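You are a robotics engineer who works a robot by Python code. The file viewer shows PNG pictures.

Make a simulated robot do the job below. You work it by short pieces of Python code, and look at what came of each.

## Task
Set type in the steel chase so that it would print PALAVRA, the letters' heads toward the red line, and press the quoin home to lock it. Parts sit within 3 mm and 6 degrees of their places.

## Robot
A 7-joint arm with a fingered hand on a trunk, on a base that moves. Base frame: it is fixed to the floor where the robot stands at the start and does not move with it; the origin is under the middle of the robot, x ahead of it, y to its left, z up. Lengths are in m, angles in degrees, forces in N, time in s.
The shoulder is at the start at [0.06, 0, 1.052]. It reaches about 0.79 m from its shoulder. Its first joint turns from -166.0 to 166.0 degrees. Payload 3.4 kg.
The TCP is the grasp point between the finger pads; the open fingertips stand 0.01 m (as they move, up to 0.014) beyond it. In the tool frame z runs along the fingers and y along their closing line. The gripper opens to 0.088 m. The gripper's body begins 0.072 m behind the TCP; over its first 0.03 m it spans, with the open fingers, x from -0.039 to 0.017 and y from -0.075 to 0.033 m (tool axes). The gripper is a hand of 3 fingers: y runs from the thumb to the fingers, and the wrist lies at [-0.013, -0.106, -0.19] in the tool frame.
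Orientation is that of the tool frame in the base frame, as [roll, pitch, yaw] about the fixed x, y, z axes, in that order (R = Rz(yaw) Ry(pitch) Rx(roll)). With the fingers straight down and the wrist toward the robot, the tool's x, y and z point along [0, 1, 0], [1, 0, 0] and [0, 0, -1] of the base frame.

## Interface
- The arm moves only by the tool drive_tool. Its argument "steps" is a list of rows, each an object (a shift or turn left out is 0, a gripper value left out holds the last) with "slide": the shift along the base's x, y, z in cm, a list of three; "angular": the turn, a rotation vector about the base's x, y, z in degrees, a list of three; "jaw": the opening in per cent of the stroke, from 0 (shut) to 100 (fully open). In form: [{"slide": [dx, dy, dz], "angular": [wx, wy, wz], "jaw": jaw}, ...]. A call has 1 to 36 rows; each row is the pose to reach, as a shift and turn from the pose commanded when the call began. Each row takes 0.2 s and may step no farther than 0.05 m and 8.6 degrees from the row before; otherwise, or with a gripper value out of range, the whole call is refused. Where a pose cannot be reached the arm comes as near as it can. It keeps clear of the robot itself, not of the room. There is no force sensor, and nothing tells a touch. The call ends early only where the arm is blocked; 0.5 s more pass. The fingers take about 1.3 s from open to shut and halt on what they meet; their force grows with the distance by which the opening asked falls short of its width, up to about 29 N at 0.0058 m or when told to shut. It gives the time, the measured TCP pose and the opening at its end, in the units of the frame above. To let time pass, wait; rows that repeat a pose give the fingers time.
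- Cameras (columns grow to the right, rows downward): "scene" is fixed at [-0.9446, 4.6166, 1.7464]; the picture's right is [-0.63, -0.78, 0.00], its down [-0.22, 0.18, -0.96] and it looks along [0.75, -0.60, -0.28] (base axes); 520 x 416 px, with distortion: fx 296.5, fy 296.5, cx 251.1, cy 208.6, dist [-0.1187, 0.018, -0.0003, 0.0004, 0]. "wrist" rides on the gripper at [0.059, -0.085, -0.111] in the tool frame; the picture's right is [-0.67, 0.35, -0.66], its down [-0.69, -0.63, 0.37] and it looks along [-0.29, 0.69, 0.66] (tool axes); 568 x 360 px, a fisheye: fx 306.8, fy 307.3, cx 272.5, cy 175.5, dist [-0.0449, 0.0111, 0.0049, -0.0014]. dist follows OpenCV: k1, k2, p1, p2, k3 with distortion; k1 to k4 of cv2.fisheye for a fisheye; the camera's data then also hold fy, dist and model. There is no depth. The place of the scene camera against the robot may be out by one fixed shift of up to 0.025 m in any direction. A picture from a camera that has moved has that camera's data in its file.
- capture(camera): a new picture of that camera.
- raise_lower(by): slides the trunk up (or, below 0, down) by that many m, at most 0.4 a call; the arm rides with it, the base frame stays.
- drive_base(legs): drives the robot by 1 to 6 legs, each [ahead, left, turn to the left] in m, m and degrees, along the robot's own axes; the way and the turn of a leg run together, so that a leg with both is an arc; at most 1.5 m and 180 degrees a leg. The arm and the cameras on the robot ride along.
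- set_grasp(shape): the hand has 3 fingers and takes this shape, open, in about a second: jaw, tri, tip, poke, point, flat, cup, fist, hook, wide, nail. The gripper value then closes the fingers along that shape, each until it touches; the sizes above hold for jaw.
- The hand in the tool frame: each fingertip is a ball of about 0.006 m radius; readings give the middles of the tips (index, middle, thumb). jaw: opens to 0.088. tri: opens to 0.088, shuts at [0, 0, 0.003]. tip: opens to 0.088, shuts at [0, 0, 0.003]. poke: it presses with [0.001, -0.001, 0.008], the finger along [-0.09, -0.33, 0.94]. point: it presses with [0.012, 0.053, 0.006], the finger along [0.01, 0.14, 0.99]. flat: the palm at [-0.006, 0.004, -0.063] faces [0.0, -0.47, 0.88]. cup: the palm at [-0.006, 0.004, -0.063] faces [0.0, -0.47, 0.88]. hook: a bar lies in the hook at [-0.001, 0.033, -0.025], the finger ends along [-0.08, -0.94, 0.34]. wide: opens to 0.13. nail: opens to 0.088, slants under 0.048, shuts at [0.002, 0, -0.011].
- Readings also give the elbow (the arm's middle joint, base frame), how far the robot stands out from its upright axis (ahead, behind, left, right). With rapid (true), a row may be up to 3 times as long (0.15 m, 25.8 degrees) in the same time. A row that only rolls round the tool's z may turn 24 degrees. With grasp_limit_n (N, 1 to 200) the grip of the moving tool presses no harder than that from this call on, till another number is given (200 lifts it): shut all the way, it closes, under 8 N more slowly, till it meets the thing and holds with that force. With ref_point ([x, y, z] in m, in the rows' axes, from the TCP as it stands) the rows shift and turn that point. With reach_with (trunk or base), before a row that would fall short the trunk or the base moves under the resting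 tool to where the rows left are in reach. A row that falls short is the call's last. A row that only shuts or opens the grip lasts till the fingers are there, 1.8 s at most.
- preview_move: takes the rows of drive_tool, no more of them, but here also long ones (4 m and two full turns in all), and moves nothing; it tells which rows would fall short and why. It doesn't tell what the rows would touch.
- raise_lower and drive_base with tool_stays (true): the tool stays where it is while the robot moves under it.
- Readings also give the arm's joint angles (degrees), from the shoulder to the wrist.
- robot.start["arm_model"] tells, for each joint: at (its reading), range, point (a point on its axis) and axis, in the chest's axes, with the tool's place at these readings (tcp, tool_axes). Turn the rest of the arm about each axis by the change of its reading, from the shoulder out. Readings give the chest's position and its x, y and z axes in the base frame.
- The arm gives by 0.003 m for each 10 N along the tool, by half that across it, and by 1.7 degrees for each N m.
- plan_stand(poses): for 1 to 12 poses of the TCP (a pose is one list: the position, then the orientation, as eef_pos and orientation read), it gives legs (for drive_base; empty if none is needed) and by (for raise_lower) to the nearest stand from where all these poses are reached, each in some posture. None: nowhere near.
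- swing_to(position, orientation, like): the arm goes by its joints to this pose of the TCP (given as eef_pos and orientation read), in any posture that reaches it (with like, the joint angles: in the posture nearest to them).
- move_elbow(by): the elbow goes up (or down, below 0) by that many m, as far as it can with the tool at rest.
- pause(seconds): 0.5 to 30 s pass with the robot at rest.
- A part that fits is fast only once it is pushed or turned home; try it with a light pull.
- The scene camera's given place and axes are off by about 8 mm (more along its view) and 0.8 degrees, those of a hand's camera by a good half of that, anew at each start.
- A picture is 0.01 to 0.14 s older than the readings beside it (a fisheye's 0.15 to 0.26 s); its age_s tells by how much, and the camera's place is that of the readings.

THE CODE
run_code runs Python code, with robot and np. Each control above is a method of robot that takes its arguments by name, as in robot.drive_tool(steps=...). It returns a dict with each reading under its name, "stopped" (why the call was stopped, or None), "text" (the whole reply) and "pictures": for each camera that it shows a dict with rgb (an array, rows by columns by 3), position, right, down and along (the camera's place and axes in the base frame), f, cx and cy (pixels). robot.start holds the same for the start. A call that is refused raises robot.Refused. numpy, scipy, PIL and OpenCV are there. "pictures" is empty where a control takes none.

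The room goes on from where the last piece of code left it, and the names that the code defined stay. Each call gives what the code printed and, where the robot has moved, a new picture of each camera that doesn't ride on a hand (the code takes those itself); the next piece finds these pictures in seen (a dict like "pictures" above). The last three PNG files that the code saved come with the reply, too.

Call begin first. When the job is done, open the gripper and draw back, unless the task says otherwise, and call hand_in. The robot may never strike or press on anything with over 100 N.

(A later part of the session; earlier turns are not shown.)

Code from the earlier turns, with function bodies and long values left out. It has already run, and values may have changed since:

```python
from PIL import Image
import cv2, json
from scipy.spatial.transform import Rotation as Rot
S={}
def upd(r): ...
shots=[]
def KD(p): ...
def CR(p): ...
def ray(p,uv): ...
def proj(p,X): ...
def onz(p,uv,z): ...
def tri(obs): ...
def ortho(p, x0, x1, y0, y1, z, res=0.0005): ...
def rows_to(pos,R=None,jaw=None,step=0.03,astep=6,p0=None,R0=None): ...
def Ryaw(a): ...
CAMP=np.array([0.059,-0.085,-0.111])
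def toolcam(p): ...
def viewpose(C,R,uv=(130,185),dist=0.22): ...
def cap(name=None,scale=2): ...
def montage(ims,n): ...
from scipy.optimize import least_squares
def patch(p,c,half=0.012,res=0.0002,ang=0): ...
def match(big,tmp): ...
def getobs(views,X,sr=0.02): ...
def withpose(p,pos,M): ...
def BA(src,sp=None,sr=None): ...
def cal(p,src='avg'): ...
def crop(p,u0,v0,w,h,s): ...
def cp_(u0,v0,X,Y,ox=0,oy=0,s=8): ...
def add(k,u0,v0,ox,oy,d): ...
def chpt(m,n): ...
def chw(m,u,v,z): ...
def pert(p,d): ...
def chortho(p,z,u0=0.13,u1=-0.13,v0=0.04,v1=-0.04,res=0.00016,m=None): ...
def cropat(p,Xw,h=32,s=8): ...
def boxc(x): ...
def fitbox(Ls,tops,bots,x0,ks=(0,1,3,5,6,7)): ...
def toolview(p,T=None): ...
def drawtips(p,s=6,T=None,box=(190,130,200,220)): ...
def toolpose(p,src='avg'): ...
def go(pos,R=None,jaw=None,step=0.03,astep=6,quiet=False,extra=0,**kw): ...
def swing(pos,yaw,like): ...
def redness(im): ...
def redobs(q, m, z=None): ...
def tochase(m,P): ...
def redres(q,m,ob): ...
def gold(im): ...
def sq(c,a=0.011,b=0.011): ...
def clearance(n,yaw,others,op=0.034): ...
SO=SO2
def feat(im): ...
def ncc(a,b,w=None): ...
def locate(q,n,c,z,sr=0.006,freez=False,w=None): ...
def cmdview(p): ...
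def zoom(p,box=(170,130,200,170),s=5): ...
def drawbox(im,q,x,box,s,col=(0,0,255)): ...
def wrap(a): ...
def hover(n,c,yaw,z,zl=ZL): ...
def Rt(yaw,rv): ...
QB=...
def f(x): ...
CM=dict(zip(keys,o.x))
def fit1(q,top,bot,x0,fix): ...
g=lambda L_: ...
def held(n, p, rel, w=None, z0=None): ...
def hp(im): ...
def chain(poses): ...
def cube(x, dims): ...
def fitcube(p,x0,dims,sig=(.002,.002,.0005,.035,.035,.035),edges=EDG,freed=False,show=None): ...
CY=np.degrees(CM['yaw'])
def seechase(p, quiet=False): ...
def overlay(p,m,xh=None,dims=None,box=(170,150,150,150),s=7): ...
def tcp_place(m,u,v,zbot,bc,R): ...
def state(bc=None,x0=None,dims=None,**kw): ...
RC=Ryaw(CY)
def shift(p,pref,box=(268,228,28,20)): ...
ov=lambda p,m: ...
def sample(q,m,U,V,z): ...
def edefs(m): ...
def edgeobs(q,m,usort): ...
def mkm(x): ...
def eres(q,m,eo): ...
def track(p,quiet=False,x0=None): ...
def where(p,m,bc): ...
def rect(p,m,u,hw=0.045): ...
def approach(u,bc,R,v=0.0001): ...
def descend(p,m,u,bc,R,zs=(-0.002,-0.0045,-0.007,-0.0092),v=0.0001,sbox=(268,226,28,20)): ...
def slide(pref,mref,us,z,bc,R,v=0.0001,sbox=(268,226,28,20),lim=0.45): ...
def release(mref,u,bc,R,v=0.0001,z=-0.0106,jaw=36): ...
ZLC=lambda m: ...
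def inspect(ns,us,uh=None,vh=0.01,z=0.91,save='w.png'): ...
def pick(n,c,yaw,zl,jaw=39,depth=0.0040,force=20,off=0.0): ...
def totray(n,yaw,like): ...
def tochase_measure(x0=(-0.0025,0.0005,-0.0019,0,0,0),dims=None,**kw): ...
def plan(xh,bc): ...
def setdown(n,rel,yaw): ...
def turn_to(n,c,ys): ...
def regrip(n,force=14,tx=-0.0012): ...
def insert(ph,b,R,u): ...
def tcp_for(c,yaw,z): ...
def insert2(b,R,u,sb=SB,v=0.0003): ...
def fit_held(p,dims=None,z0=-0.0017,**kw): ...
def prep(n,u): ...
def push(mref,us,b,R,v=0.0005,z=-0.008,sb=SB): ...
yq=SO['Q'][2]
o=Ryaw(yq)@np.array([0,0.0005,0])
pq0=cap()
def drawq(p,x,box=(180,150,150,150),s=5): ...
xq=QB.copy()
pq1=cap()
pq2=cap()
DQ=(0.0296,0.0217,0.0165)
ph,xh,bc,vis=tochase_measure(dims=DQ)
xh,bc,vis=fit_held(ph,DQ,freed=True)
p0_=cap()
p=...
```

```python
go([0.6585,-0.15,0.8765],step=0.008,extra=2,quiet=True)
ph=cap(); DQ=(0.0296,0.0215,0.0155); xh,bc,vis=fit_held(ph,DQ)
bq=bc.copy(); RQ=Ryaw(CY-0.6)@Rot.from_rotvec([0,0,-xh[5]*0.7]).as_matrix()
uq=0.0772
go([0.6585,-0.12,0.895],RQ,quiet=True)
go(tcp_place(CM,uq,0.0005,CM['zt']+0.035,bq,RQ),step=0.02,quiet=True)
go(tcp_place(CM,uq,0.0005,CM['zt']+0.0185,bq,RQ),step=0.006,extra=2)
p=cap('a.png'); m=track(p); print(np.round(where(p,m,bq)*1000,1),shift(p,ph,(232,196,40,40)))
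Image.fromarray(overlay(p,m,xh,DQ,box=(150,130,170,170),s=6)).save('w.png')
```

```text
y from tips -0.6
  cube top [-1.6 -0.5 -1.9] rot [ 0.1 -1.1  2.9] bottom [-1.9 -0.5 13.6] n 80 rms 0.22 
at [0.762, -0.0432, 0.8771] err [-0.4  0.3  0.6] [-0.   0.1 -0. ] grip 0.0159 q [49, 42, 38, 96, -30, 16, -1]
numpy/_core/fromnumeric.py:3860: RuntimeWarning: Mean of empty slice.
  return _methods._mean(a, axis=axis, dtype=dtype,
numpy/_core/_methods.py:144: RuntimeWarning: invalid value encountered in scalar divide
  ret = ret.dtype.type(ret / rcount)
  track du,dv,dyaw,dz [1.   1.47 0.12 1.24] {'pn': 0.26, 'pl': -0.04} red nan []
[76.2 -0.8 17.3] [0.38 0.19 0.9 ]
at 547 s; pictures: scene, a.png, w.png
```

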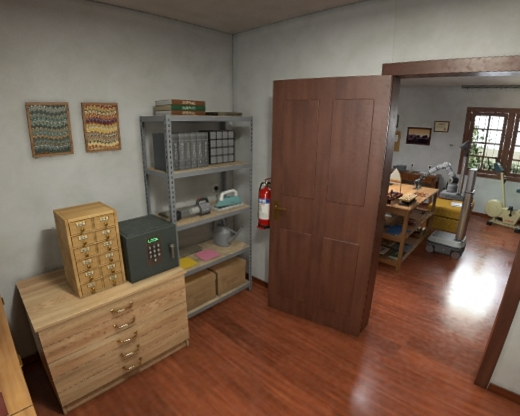

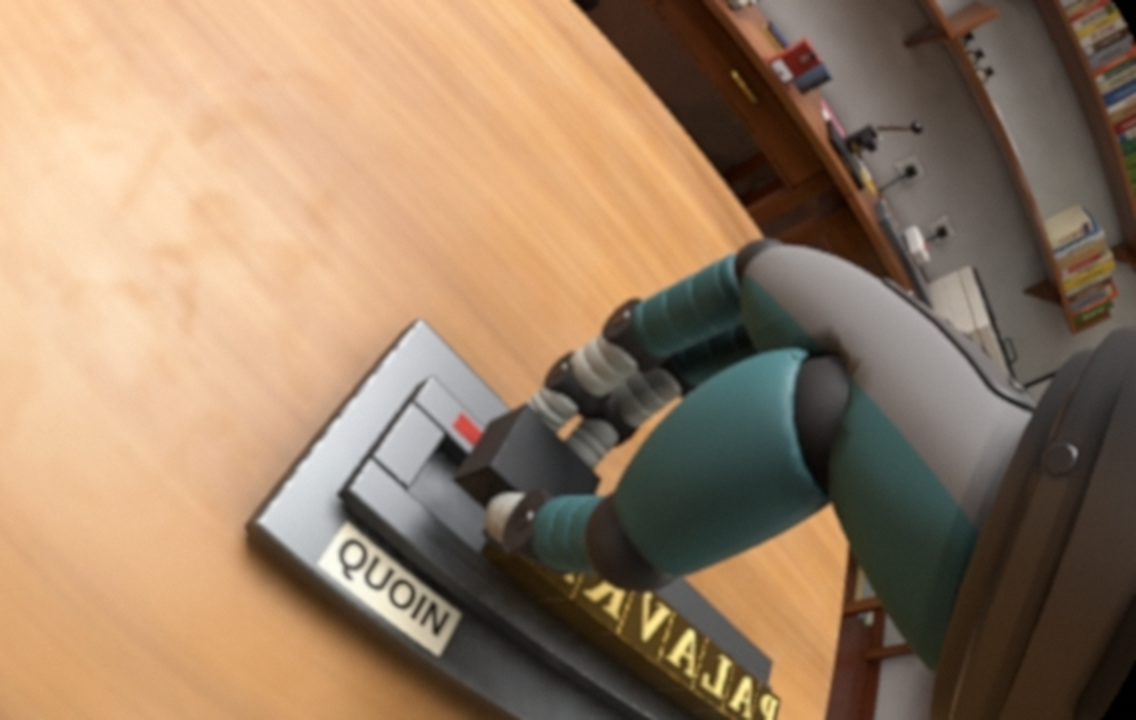

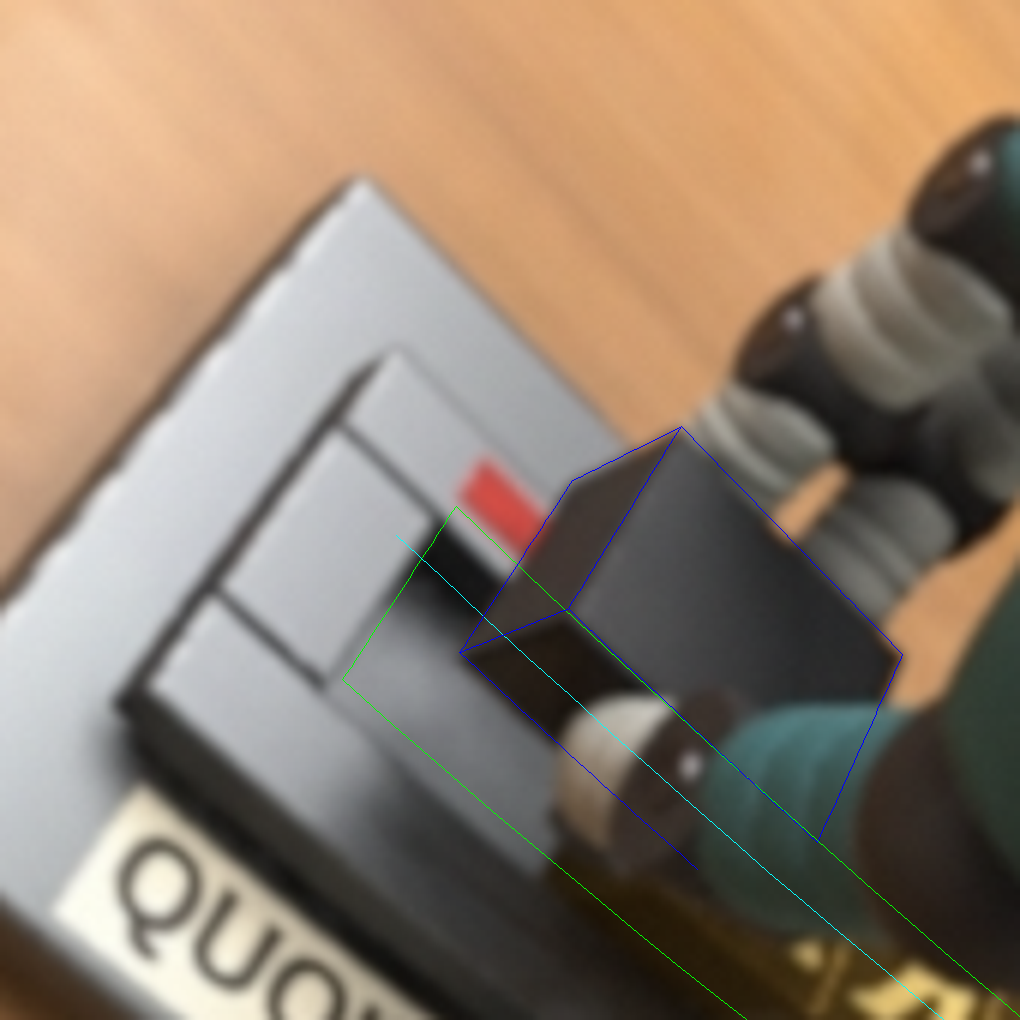

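```python
def endobs(q,m):
    out=[]; res=0.0001; t=np.arange(-0.003,0.00301,res); al=np.arange(-0.002,0.0021,0.0005)
    F=[('pf','v',m['Wf'],'zp',(0.1,0.106,0.112),'fall+'),('gf','v',m['g'],'zt',(0.097,0.102),'dark'),('gn','v',-m['g'],'zt',(0.097,0.102),'dark'),
       ('on','v',-m['Wo'],'zt',(0.09,0.096,0.102),'fall-'),('pn','v',-m['Wn'],'zp',(0.09,0.1,0.11,0.08,0.07),'fall-'),
       ('pl','u',m['Lp'],'zp',(-0.03,-0.015,0,0.015,0.03),'fall+'),('ol','u',m['Lo'],'zt',(-0.017,-0.004,0.004,0.017),'fall+'),('re','u',m['Lr'],'zt',(0.0173,),'red')]
    for name,ax,val,zk,pos,kind in F:
        for w in pos:
            A,T=np.meshgrid(al+w,t+val); im,ok=sample(q,m,*((A,T) if ax=='v' else (T,A)),m[zk])
            if not ok: continue
            pr=(im[...,2].mean(1)/255)**2.2
            if kind=='dark': g=(pr[:-24]+pr[24:])/2-pr[12:-12]; tt=t[12:-12]
            else:
                if kind=='red': pr=(im[...,0]-im[...,1]).mean(1)/255
                g=(1 if kind=='fall-' else -1)*(pr[8:]-pr[:-8]); tt=t[4:-4]
            i=g.argmax()
            if not 1<i<len(g)-2 or g[i]<0.01: continue
            wt=np.clip(g-0.6*g[i],0,None); wt[np.abs(np.arange(len(g))-i)>10]=0; c=(wt*tt).sum()/wt.sum()+val
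            out.append((name,ax,zk,val,proj(q,chw(m,*((w,c) if ax=='v' else (c,w)),m[zk]))[0]))
    return out
OFF2={}
def eres2(q,m,eo): return np.array([(tochase(m,onz(q,uv,m[zk]))[0][1 if ax=='v' else 0]-val-OFF2.get(n,0))/0.0003 for n,ax,zk,val,uv in eo])
refs=[p_ for p_ in shots if 'cp' in p_ and abs(tochase(CM,p_['cp'])[0][0]-0.055)<0.008 and abs(tochase(CM,p_['cp'])[0][1])<0.005 and p_['cp'][2]<0.872]
acc={}
for p_ in refs:
    m_=track(p_,True); q=cmdview(p_); eo=endobs(q,m_)
    for e,r_ in zip(eo,eres2(q,m_,eo)): acc.setdefault(e[0],[]).append(r_*0.0003)
print(len(refs),{k:(round(np.median(v)*1000,2),round(np.std(v)*1000,2)) for k,v in acc.items()})
OFF2={k:np.median(v) for k,v in acc.items()}
def track2(p,quiet=False,x0=None):
    q=cmdview(p); x=np.zeros(4) if x0 is None else np.array(x0)
    for it in range(2):
        eo=endobs(q,mkm(x))
        x=least_squares(lambda x:np.r_[eres2(q,mkm(x),eo),x/np.array([.003,.003,.012,.002])],x,x_scale=.001,loss='soft_l1').x
    m=mkm(x); m['dx']=x; r=eres2(q,m,eo)*.3
    if not quiet: print('  track2',np.round(x*[1000,1000,57.3,1000],2),{n:round(float(np.median([a for a,e in zip(r,eo) if e[0]==n])),2) for n in set(e[0] for e in eo)})
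    return m
m=track2(p); print(np.round(where(p,m,bq)*1000,1))
Image.fromarray(overlay(p,m,xh,DQ,box=(150,130,170,170),s=6)).save('w.png')
```

```text
17 {'pf': (np.float64(-0.59), np.float64(0.11)), 'gf': (np.float64(-0.43), np.float64(0.08)), 'gn': (np.float64(-0.21), np.float64(0.07)), 'on': (np.float64(-0.06), np.float64(0.05)), 'pn': (np.float64(0.22), np.float64(0.92)), 'pl': (np.float64(0.04), np.float64(0.31)), 'ol': (np.float64(0.73), np.float64(0.15)), 're': (np.float64(0.42), np.float64(0.09))}
  track2 [ 0.84  1.32  0.26 -1.22] {'pn': 1.24, 'pl': -0.0, 'gf': 0.09, 're': -0.69, 'on': -0.21, 'ol': 0.1, 'gn': -0.09, 'pf': -0.0}
[76.4 -0.5 19.7]
at 547 s; pictures: w.png
```

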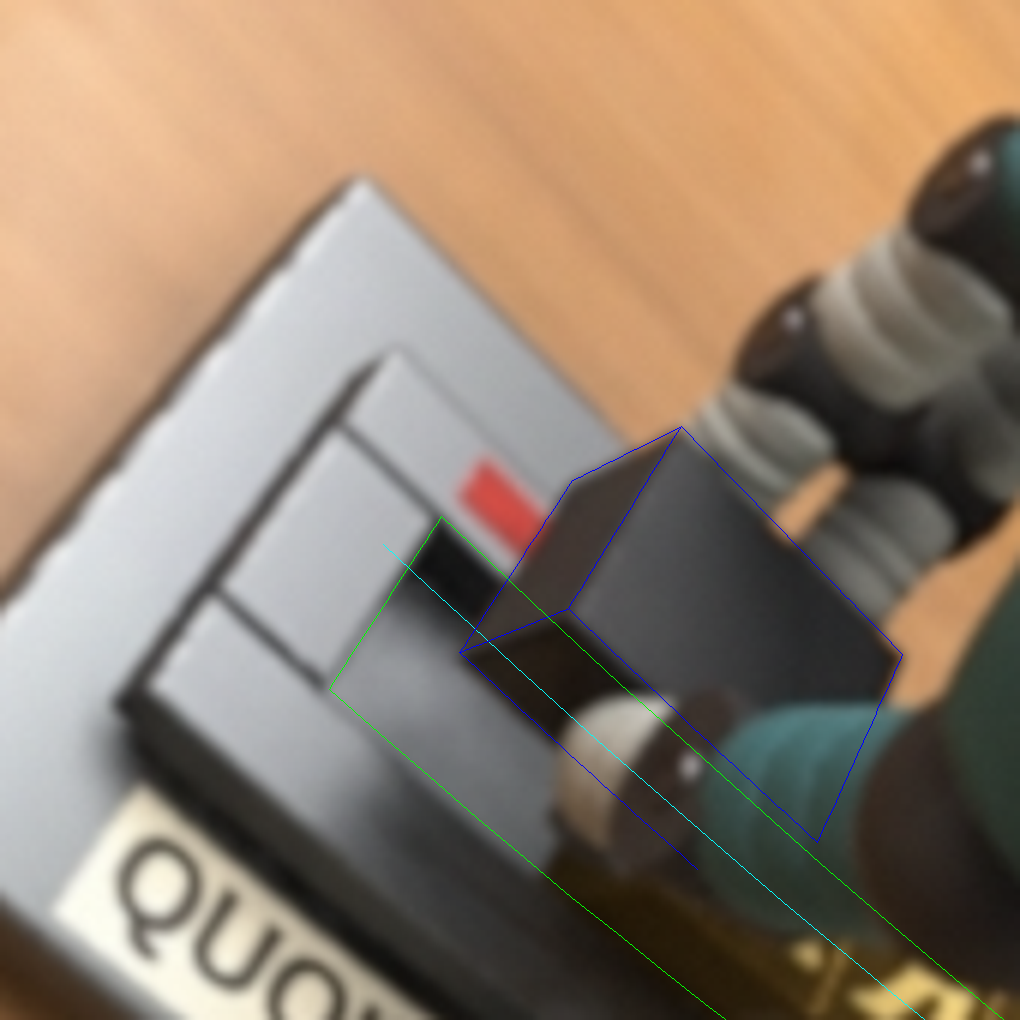

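```python
_endobs=endobs
def endobs(q,m):
    o=_endobs(q,m); return [e for e in o if e[0]!='pn' or tochase(m,onz(q,e[4],m['zp']))[0][0]>0.098]
OFF2['pn']=0.0002
m=track2(p); print(np.round(where(p,m,bq)*1000,1))
QS=(232,196,40,40)
def qstep(m,u,v,z):
    go(tcp_place(m,u,v,m['zt']+z,bq,RQ),RQ,step=0.003,extra=2,quiet=True)
    p=cap(); m2=track2(p,True,m['dx']); w=where(p,m2,bq); sh=shift(p,ph,QS)
    print('  aim',np.round([u*1000,v*1000,z*1000],1),'is',np.round(w*1000,1),'dyaw',round(np.degrees(m2['dx'][2]),2),'shift',sh,'eef',np.round((S['pos']-S['cp'])*1000,1)); return p,m2,w
p,m,w=qstep(m,0.0772,0.0005,0.017)
mref=m
for z in (0.014,0.011,0.008,0.0045):
    p,m,w=qstep(mref,0.0772,0.0005,z)
    if w[2]-z>0.0015: print('meets'); break
def rectq(p,m):
    im=chortho(cmdview(p),m['zt'],0.125,0.04,0.035,-0.03,0.0001,m).copy()
    for v in (m['g'],-m['g']): y=int(round((0.035-v)/0.0001)); cv2.line(im,(0,y),(im.shape[1],y),(0,255,0),1)
    x=int(round((0.125-0.0933)/0.0001)); cv2.line(im,(x,200),(x,500),(0,255,255),1); return im
Image.fromarray(rectq(p,m)).save('w.png')
```

```text
track2 [ 0.92  0.47 -0.01 -0.71] {'pn': 0.01, 'pl': -0.01, 'gf': 0.14, 're': -0.53, 'on': -0.03, 'ol': 0.12, 'gn': 0.03, 'pf': -0.07}
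[76.3  0.  19.2]
  aim [77.2  0.5 17. ] is [77.5  1.1 16.7] dyaw 0.1 shift [0.4  0.04 0.89] eef [ 0.2 -0.3  1.4]
  aim [77.2  0.5 14. ] is [77.8  1.4 13.8] dyaw 0.1 shift [ 0.4  -0.07  0.87] eef [1.7 0.  0.5]
  aim [77.2  0.5 11. ] is [78.4  0.5 10.1] dyaw 0.07 shift [-6.51 -0.53  0.82] eef [-0.4  0.8 -0. ]
  aim [77.2  0.5  8. ] is [77.8  1.   7.6] dyaw 0.15 shift [-6.01 -0.8   0.83] eef [0.1 0.6 0.6]
  aim [77.2  0.5  4.5] is [77.5  0.2  4.1] dyaw 0.1 shift [-4.42 -0.92  0.87] eef [ 1.2 -0.3 -0.3]
at 551 s; pictures: scene, w.png
```

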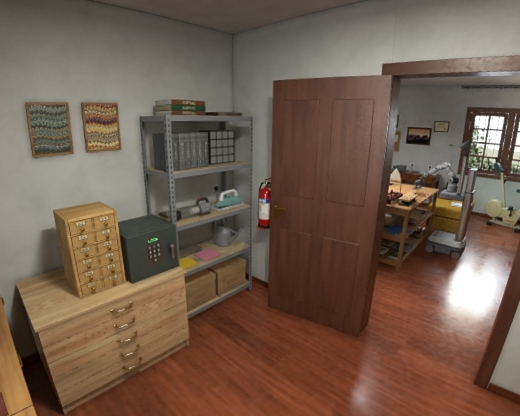

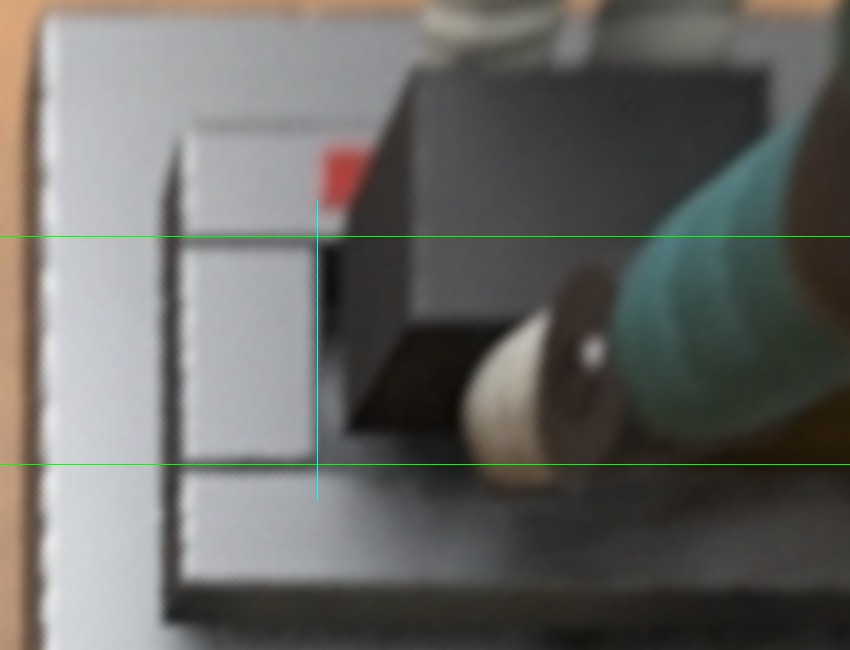

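```python
ims=[]
for z in (0.0015,-0.0005,-0.0024):
    p,m,w=qstep(mref,0.0772,0.0006,z); ims.append(rectq(p,m)[:600,100:750])
    if w[2]-z>0.0012: print('meets'); break
Image.fromarray(montage(ims,3)).save('w.png')
```

```text
aim [77.2  0.6  1.5] is [77.9  1.3  0.9] dyaw 0.02 shift [-1.59 -0.31  0.93] eef [ 1.  -0.9 -0.9]
  aim [77.2  0.6 -0.5] is [77.2  0.7 -1.3] dyaw 0.02 shift [-1.57 -0.36  0.92] eef [-0.3 -1.2 -1. ]
  aim [77.2  0.6 -2.4] is [77.3  0.6 -2.4] dyaw 0.13 shift [-0.7  -0.01  0.92] eef [-0.4  0.6 -0.2]
at 554 s; pictures: scene, w.png
```

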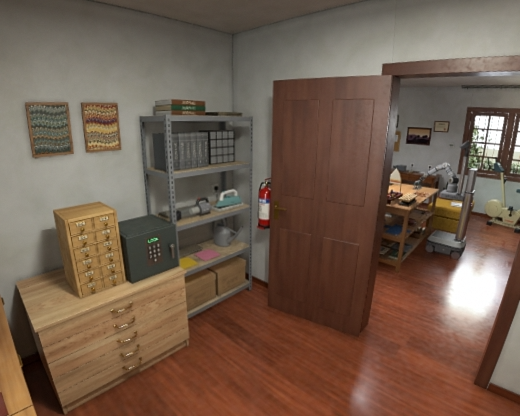

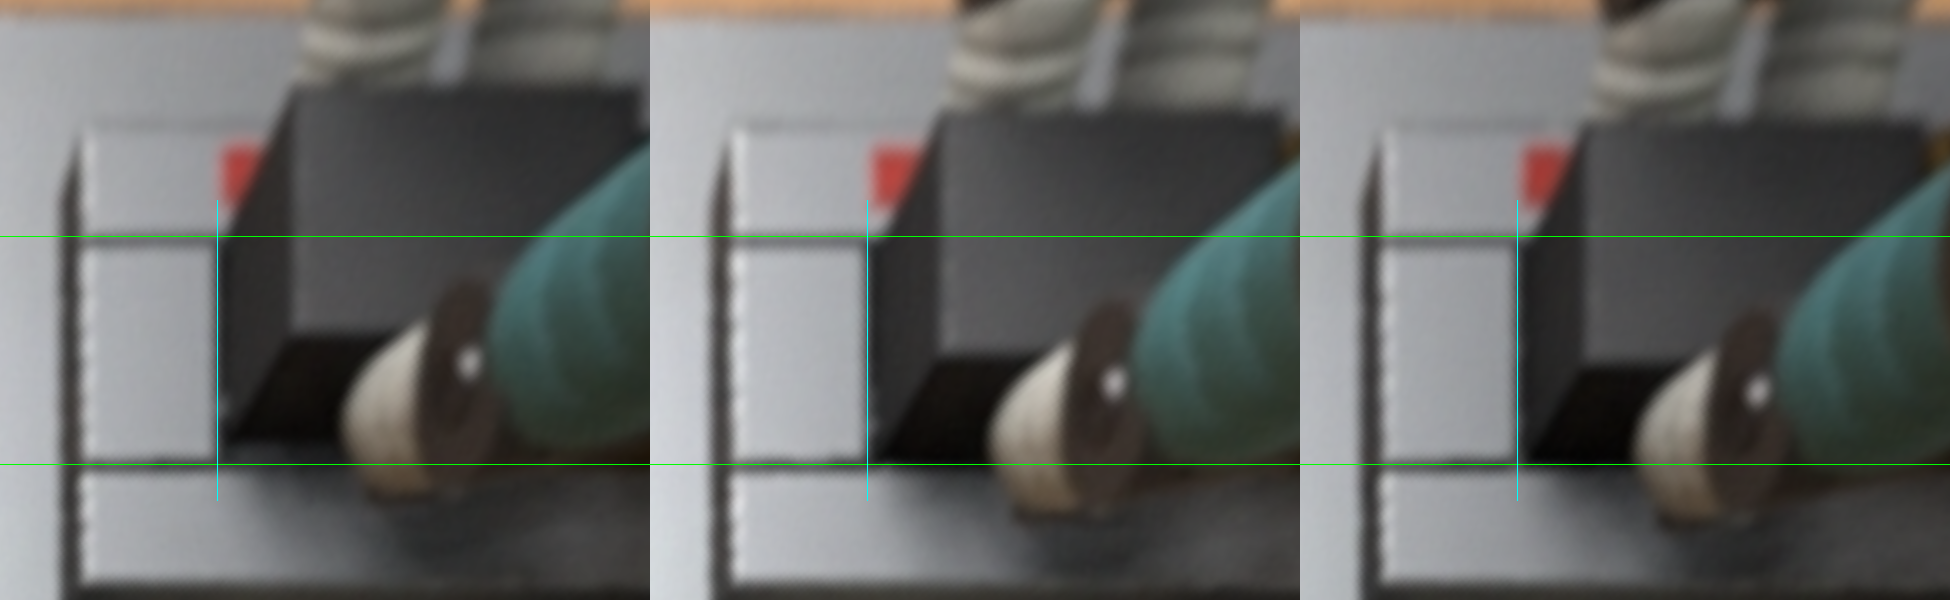

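```python
go(S['cp'],jaw=38,extra=4,quiet=True); p1=cap(); m1=track2(p1,True)
go(S['cp']+[0,0,0.012],step=0.004,quiet=True); go(S['cp']+[0,0,0.025],step=0.012,quiet=True)
go(chw(CM,0.03,-0.03,0.885),RC,jaw=100,extra=2); pg1=cap('a.png'); mg1=track2(pg1)
Image.fromarray(montage([rectq(p1,m1),rectq(pg1,mg1)],2)).save('w.png'); print(tochase(mg1,cmdview(pg1)['position'])-[0,0,mg1['zt']],tochase(m1,cmdview(p1)['position'])-[0,0,m1['zt']])
```

```text
at [0.7391, -0.0972, 0.8858] err [ 1.5 -1.2  0.8] [-0.1 -0.1 -0. ] grip 0.081 q [62, 42, 46, 99, -30, 18, -8]
  track2 [ 1.24 -1.07 -0.03 -1.16] {'pn': 0.07, 'pl': 0.13, 'gf': -0.09, 're': 0.03, 'on': -0.03, 'ol': -0.19, 'gn': 0.04, 'pf': -0.01}
[[ 0.09182103 -0.114937    0.15219914]] [[ 0.14056587 -0.08642033  0.12098477]]
at 560 s; pictures: scene, a.png, w.png
```

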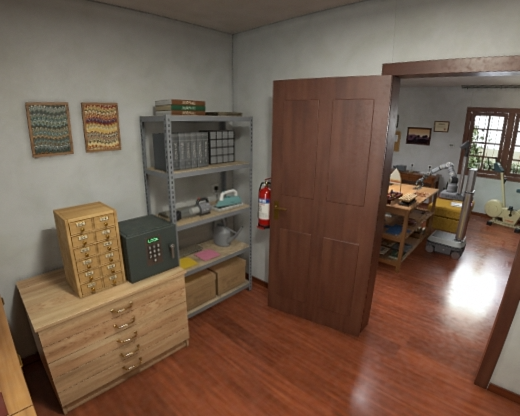

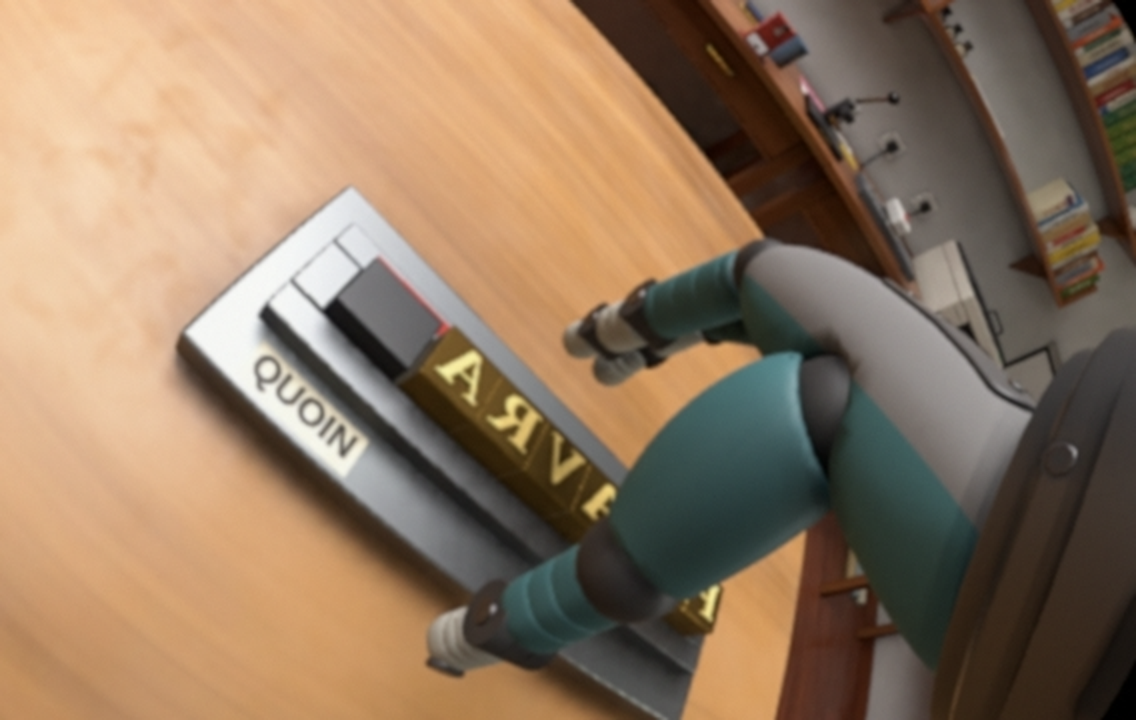

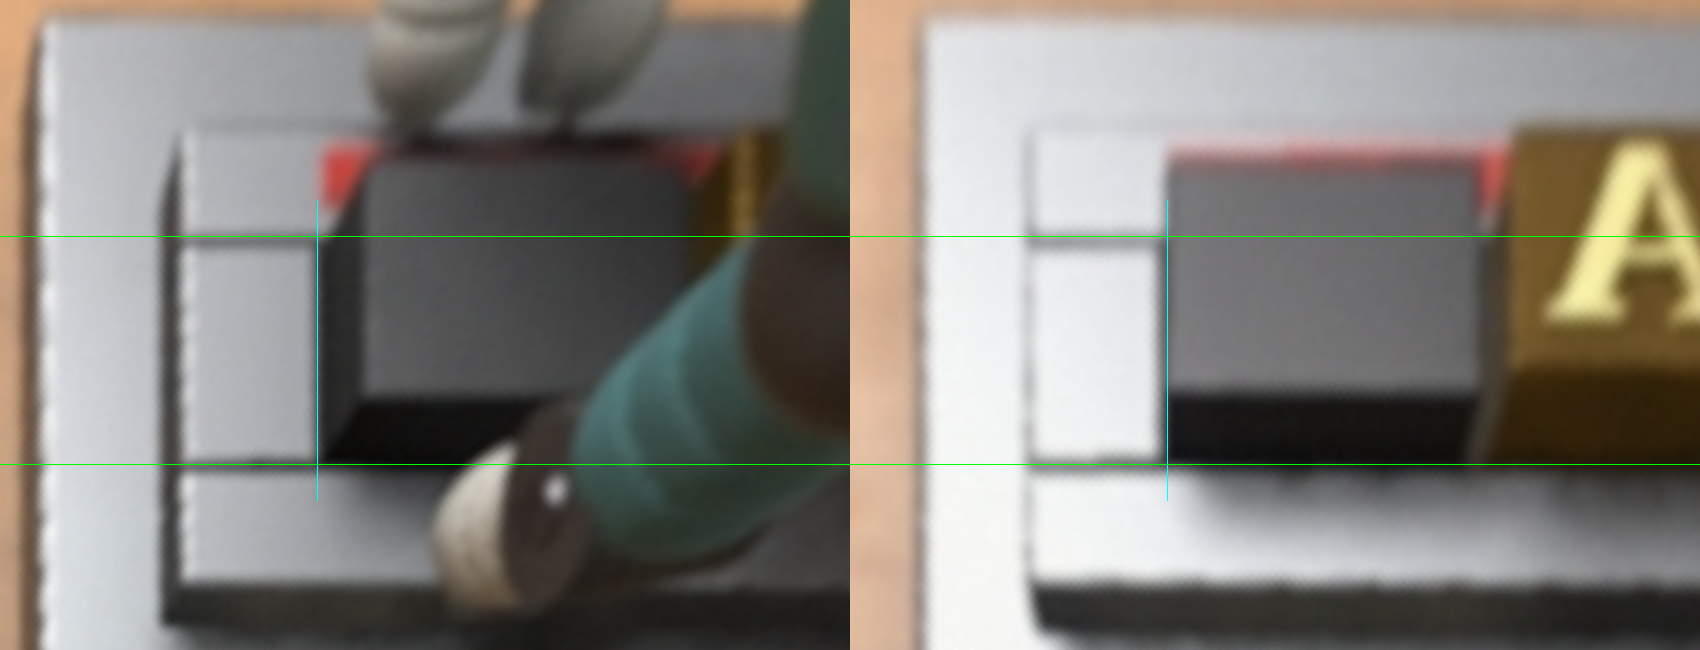

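```python
go(chw(CM,0.06,-0.02,0.92),quiet=True)
r=upd(robot.set_grasp(shape='poke')); print(r['text'])
pp=cap('a.png')
Image.fromarray(drawtips(pp,4,box=(150,100,250,250))).save('w.png')
```

```text
time: 564.5
eef_pos: [0.7449, -0.0662, 0.9215]
orientation: [179.9, 0.1, 96.9]
grip_width: 0.0002
shape: poke
fingertips: [[0.0008, 0.0058, 0.0033], [-0.0079, -0.002, -0.0381], [0.0081, 0.0022, -0.0321]]
joint angles: [59.2, 36.2, 47.1, 99.0, -27.6, 21.5, -4.3]
elbow: [0.3614, -0.0979, 1.2505]
trunk travel left (down, up): [-0.524, 0.066]
robot x, y, heading: [0.1748, 0.0187, 6.4]
stands out: [0.592, 0.259, 0.261, 0.258]
chest position: [0.1764, 0.0198, 1.05]
chest axes: [[0.9944, 0.1059, 0.0002], [-0.1059, 0.9944, -0.0001], [-0.0002, 0.0001, 1.0]]
at 564 s; pictures: scene, a.png, w.png
```

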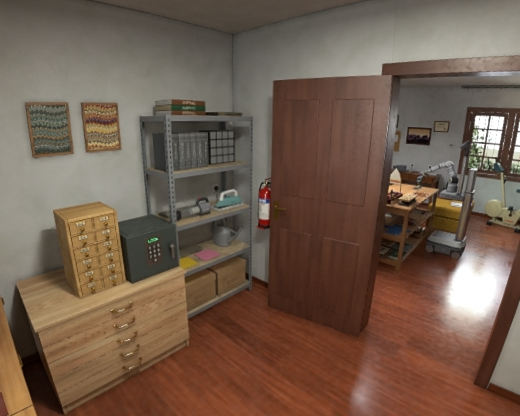

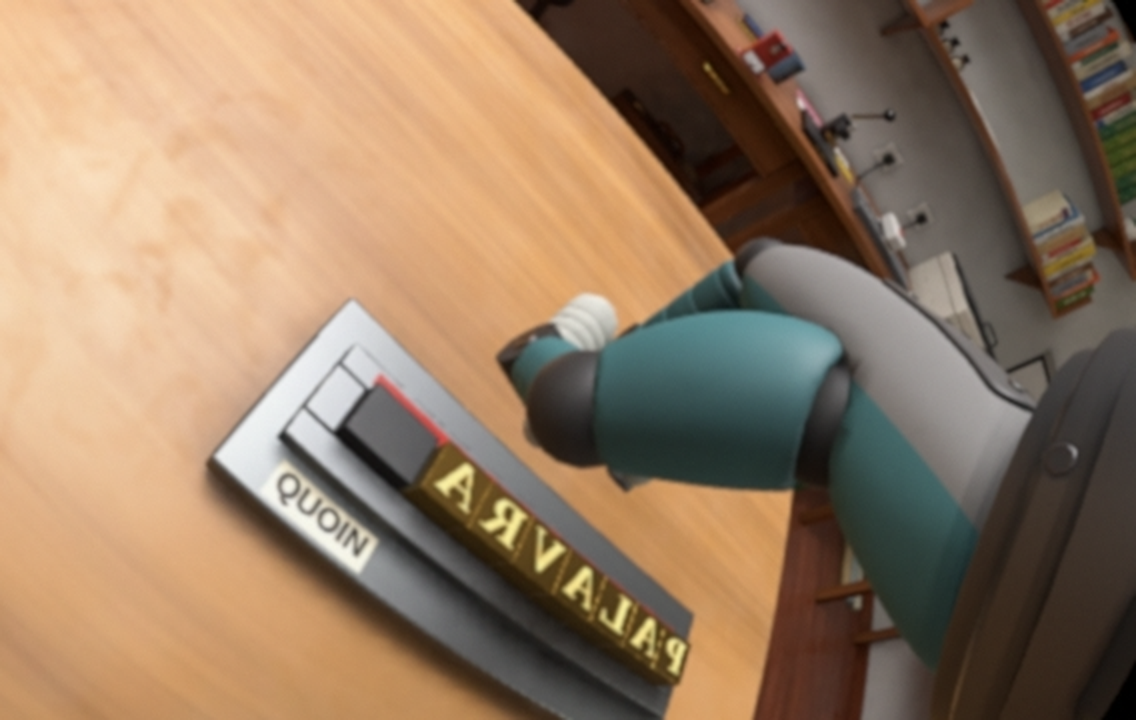

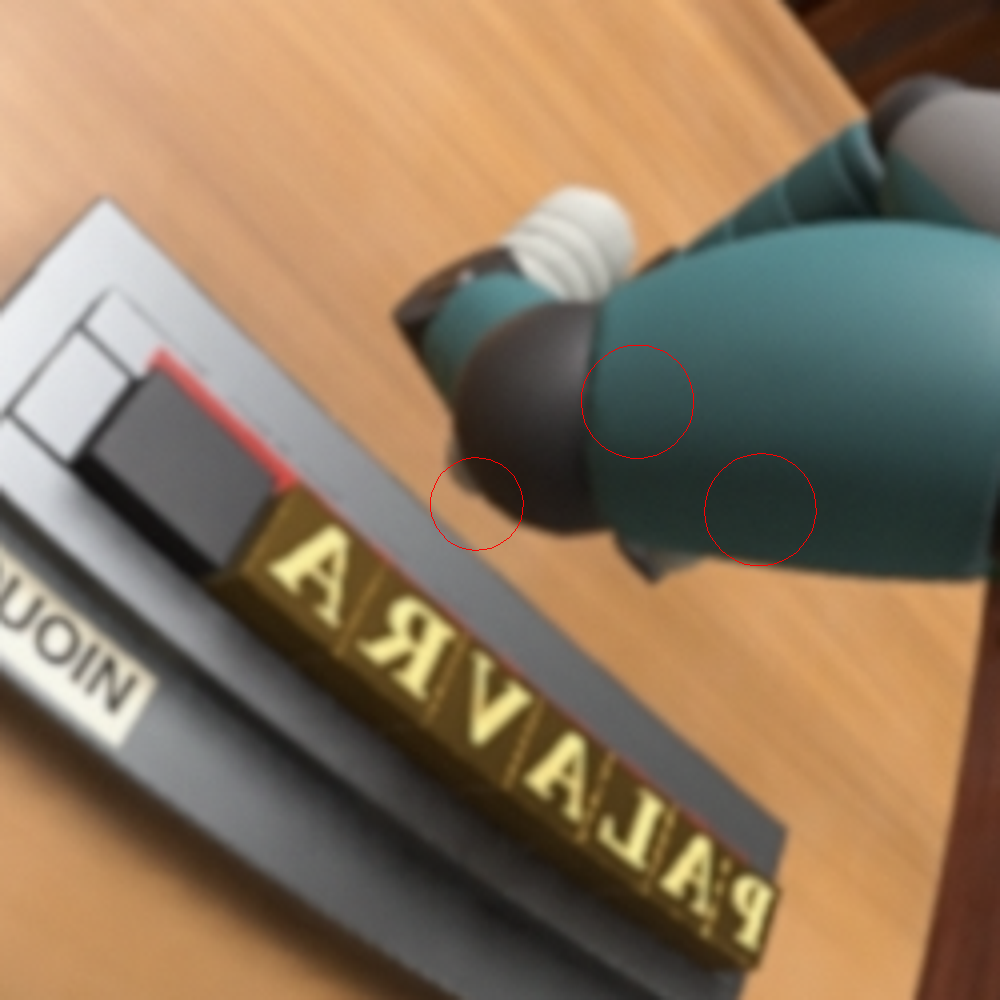

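```python
r=upd(robot.pause(seconds=1.5)); print(r['fingertips'],r['grip_width'])
pp=cap()
Image.fromarray(drawtips(pp,4,box=(150,100,250,250))).save('w.png')
```

```text
[[0.0016, -0.0001, 0.0023], [-0.007, -0.003, -0.0403], [0.0047, -0.002, -0.0343]] 0.0002
at 566 s; pictures: scene, w.png
```

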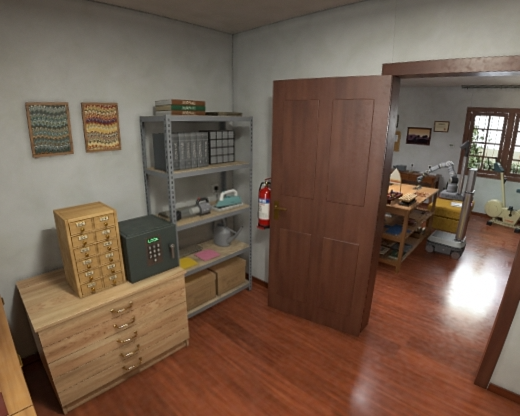

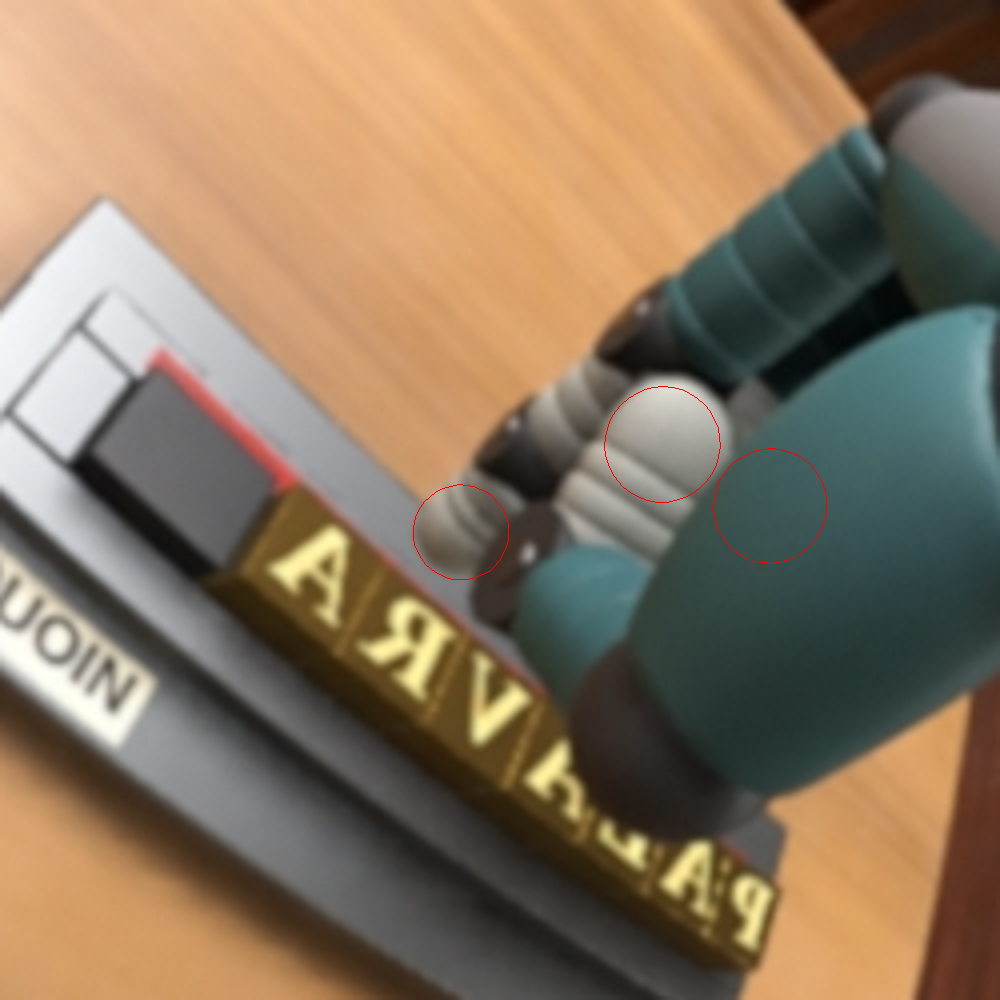

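```python
tipo=np.array([0.0014,-0.0003,0.0083]); ZQ=CM['zt']+0.0097
def pressat(dz,extra=2):
    go(tcp_place(CM,0.0778,0.0003,ZQ+dz,tipo,RC),RC,step=0.002 if dz<0.004 else 0.015,extra=extra,quiet=True)
    p=cap(); m=track2(p,True,S.get('dx')); S['dx']=m['dx']; w=where(p,m,tipo)
    print('aim',round(dz*1000,1),'nominal tip',np.round((w-[0,0,0.0097])*1000,1),'eef',np.round((S['pos']-S['cp'])*1000,1),'tip',S['r']['fingertips'][0]); return p,m,w
pressat(0.02); ims=[]
for dz in (0.004,0.0,-0.003,-0.006):
    p,m,w=pressat(dz); ims.append(rectq(p,m)[:560,150:800])
Image.fromarray(montage(ims,2)).save('w.png')
```

```text
aim 20.0 nominal tip [77.   0.1 20.2] eef [ 1.4  0.7 -0.7] tip [0.0024, 0.0015, 0.0017]
aim 4.0 nominal tip [77.5  1.   4.8] eef [ 1.1  0.4 -0.5] tip [0.0024, 0.0015, 0.0017]
aim 0.0 nominal tip [77.6  0.3  0.8] eef [0.8 0.9 1.1] tip [0.002, 0.0, 0.0026]
aim -3.0 nominal tip [77.4  2.   0.4] eef [1.8 0.  3. ] tip [0.0034, -0.0026, 0.0008]
aim -6.0 nominal tip [78.7  0.9 -3.6] eef [-0.1  0.6  2.7] tip [0.0044, -0.0105, -0.0021]
at 573 s; pictures: scene, w.png
```

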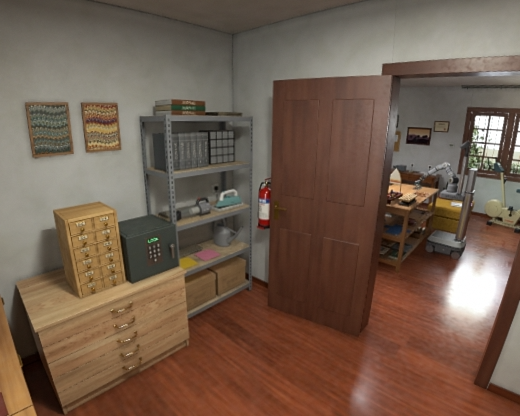

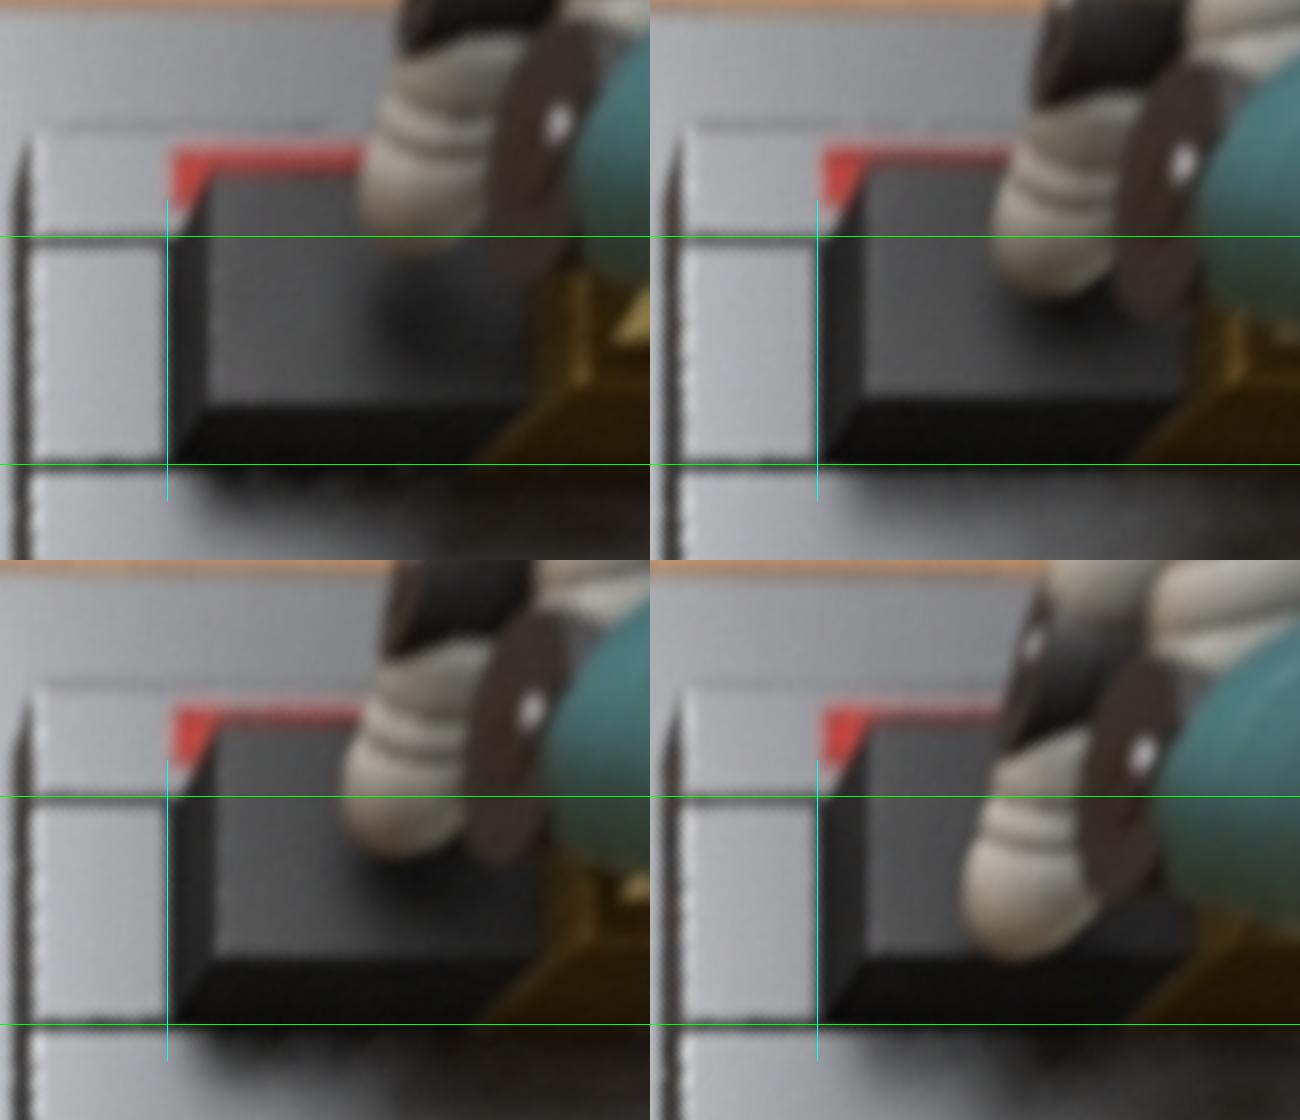

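```python
go(S['cp']+[0,0,0.03],step=0.008,extra=3); print(S['r']['fingertips'])
fd=np.array([-0.09,-0.33,0.94]); fd/=np.linalg.norm(fd)
w_=RC@fd; ax=np.cross(w_,[0,0,-1]); RT=Rot.from_rotvec(ax/np.linalg.norm(ax)*np.arcsin(np.linalg.norm(ax))).as_matrix()@RC
print(RT@fd)
tipo=np.array([0.0016,0.0,0.0023])+0.006*fd
def pressat(dz,extra=2,v=0.0003,u=0.0778):
    go(tcp_place(CM,u,v,ZQ+dz,tipo,RT),RT,step=0.002 if dz<0.004 else 0.015,extra=extra,quiet=True)
    p=cap(); m=track2(p,True,S.get('dx')); S['dx']=m['dx']; w=where(p,m,tipo)
    print('aim',round(dz*1000,1),'nominal tip',np.round((w-[0,0,0.0097])*1000,1),'eef',np.round((S['pos']-S['cp'])*1000,1),'tip',S['r']['fingertips'][0]); return p,m,w
S['dx']=None
pressat(0.03); p,m,w=pressat(0.005)
Image.fromarray(p['rgb']).resize((1136,720),Image.BICUBIC).save('a.png')
```

```text
at [0.763, -0.047, 0.8855] err [ 0.6 -0.8 -0.8] [-0.2 -0.  -0. ] grip 0.0002 q [49, 40, 39, 96, -30, 17, 1]
[[0.0013, 0.0005, 0.0021], [-0.007, -0.003, -0.0403], [0.0049, -0.0023, -0.0339]]
[-8.92980261e-17 -4.33782737e-17 -1.00000000e+00]
aim 30.0 nominal tip [77.1  0.6 31.2] eef [ 0.2 -0.6  1.2] tip [0.0013, 0.0005, 0.0021]
aim 5.0 nominal tip [78.1  1.6  6.9] eef [ 2.2 -0.7  0.4] tip [0.0013, 0.0005, 0.0021]
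at 576 s; pictures: scene, a.png
```

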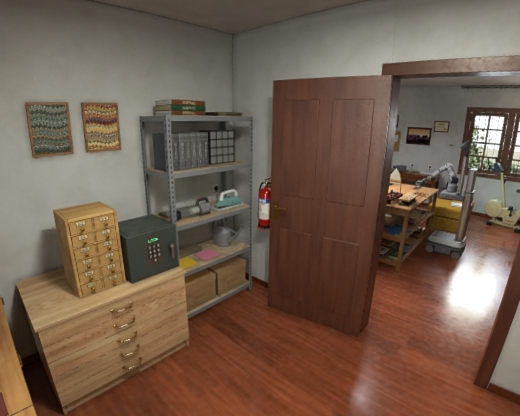

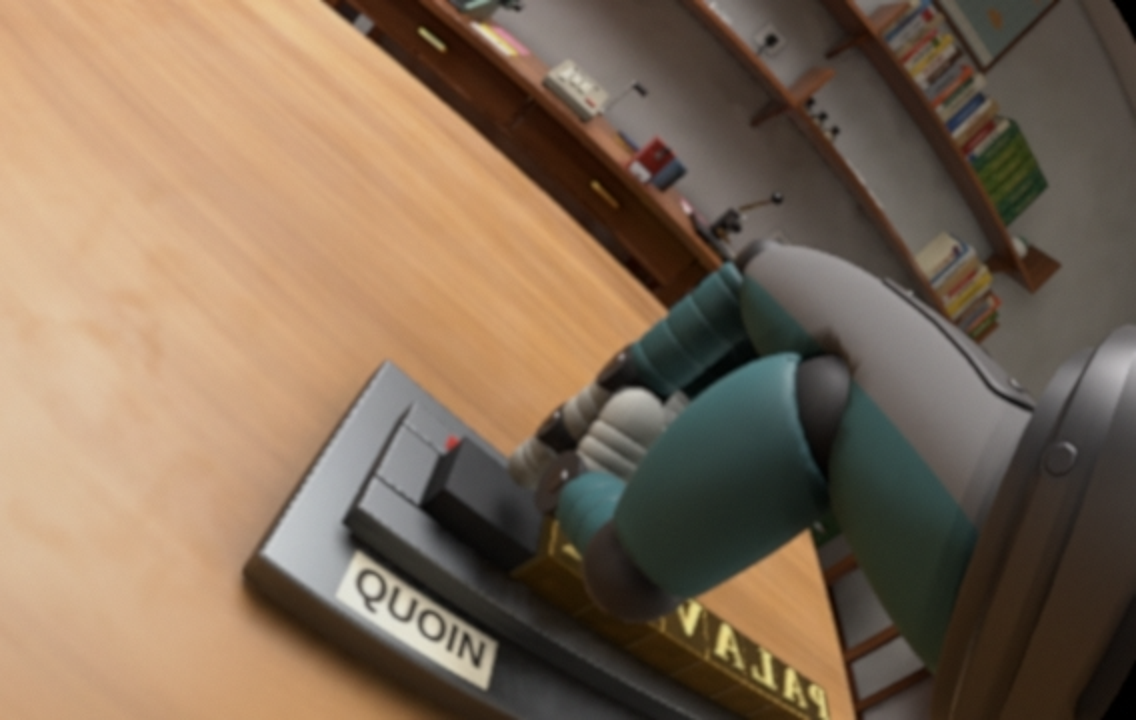

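```python
ims=[]
for dz in (0.0,-0.003,-0.0055,-0.008,-0.0105):
    p,m,w=pressat(dz,v=0.0); ims.append(zoom(p,(190,190,130,120),4))
    t=np.array(S['r']['fingertips'][0])
    if np.linalg.norm(t[:2]-[0.0015,0])>0.0055 or w[2]-0.0097-dz>0.0095: print('stop'); break
Image.fromarray(montage(ims,3)).save('w.png')
```

```text
aim 0.0 nominal tip [77.7  1.1  0.9] eef [1.5 0.9 0.2] tip [0.0013, 0.0005, 0.0021]
aim -3.0 nominal tip [78.   0.6 -0.6] eef [1.  0.4 2.8] tip [0.0013, 0.0005, 0.0021]
aim -5.5 nominal tip [77.6  2.6 -3.7] eef [1.1 0.5 5. ] tip [0.0013, 0.0005, 0.0021]
aim -8.0 nominal tip [78.1 -0.1 -0.6] eef [-0.6  0.1  7.1] tip [0.0018, 0.0023, 0.0035]
aim -10.5 nominal tip [77.7  1.6 -3. ] eef [-0.4  0.1  9.4] tip [0.002, 0.0017, 0.0033]
at 582 s; pictures: scene, w.png
```

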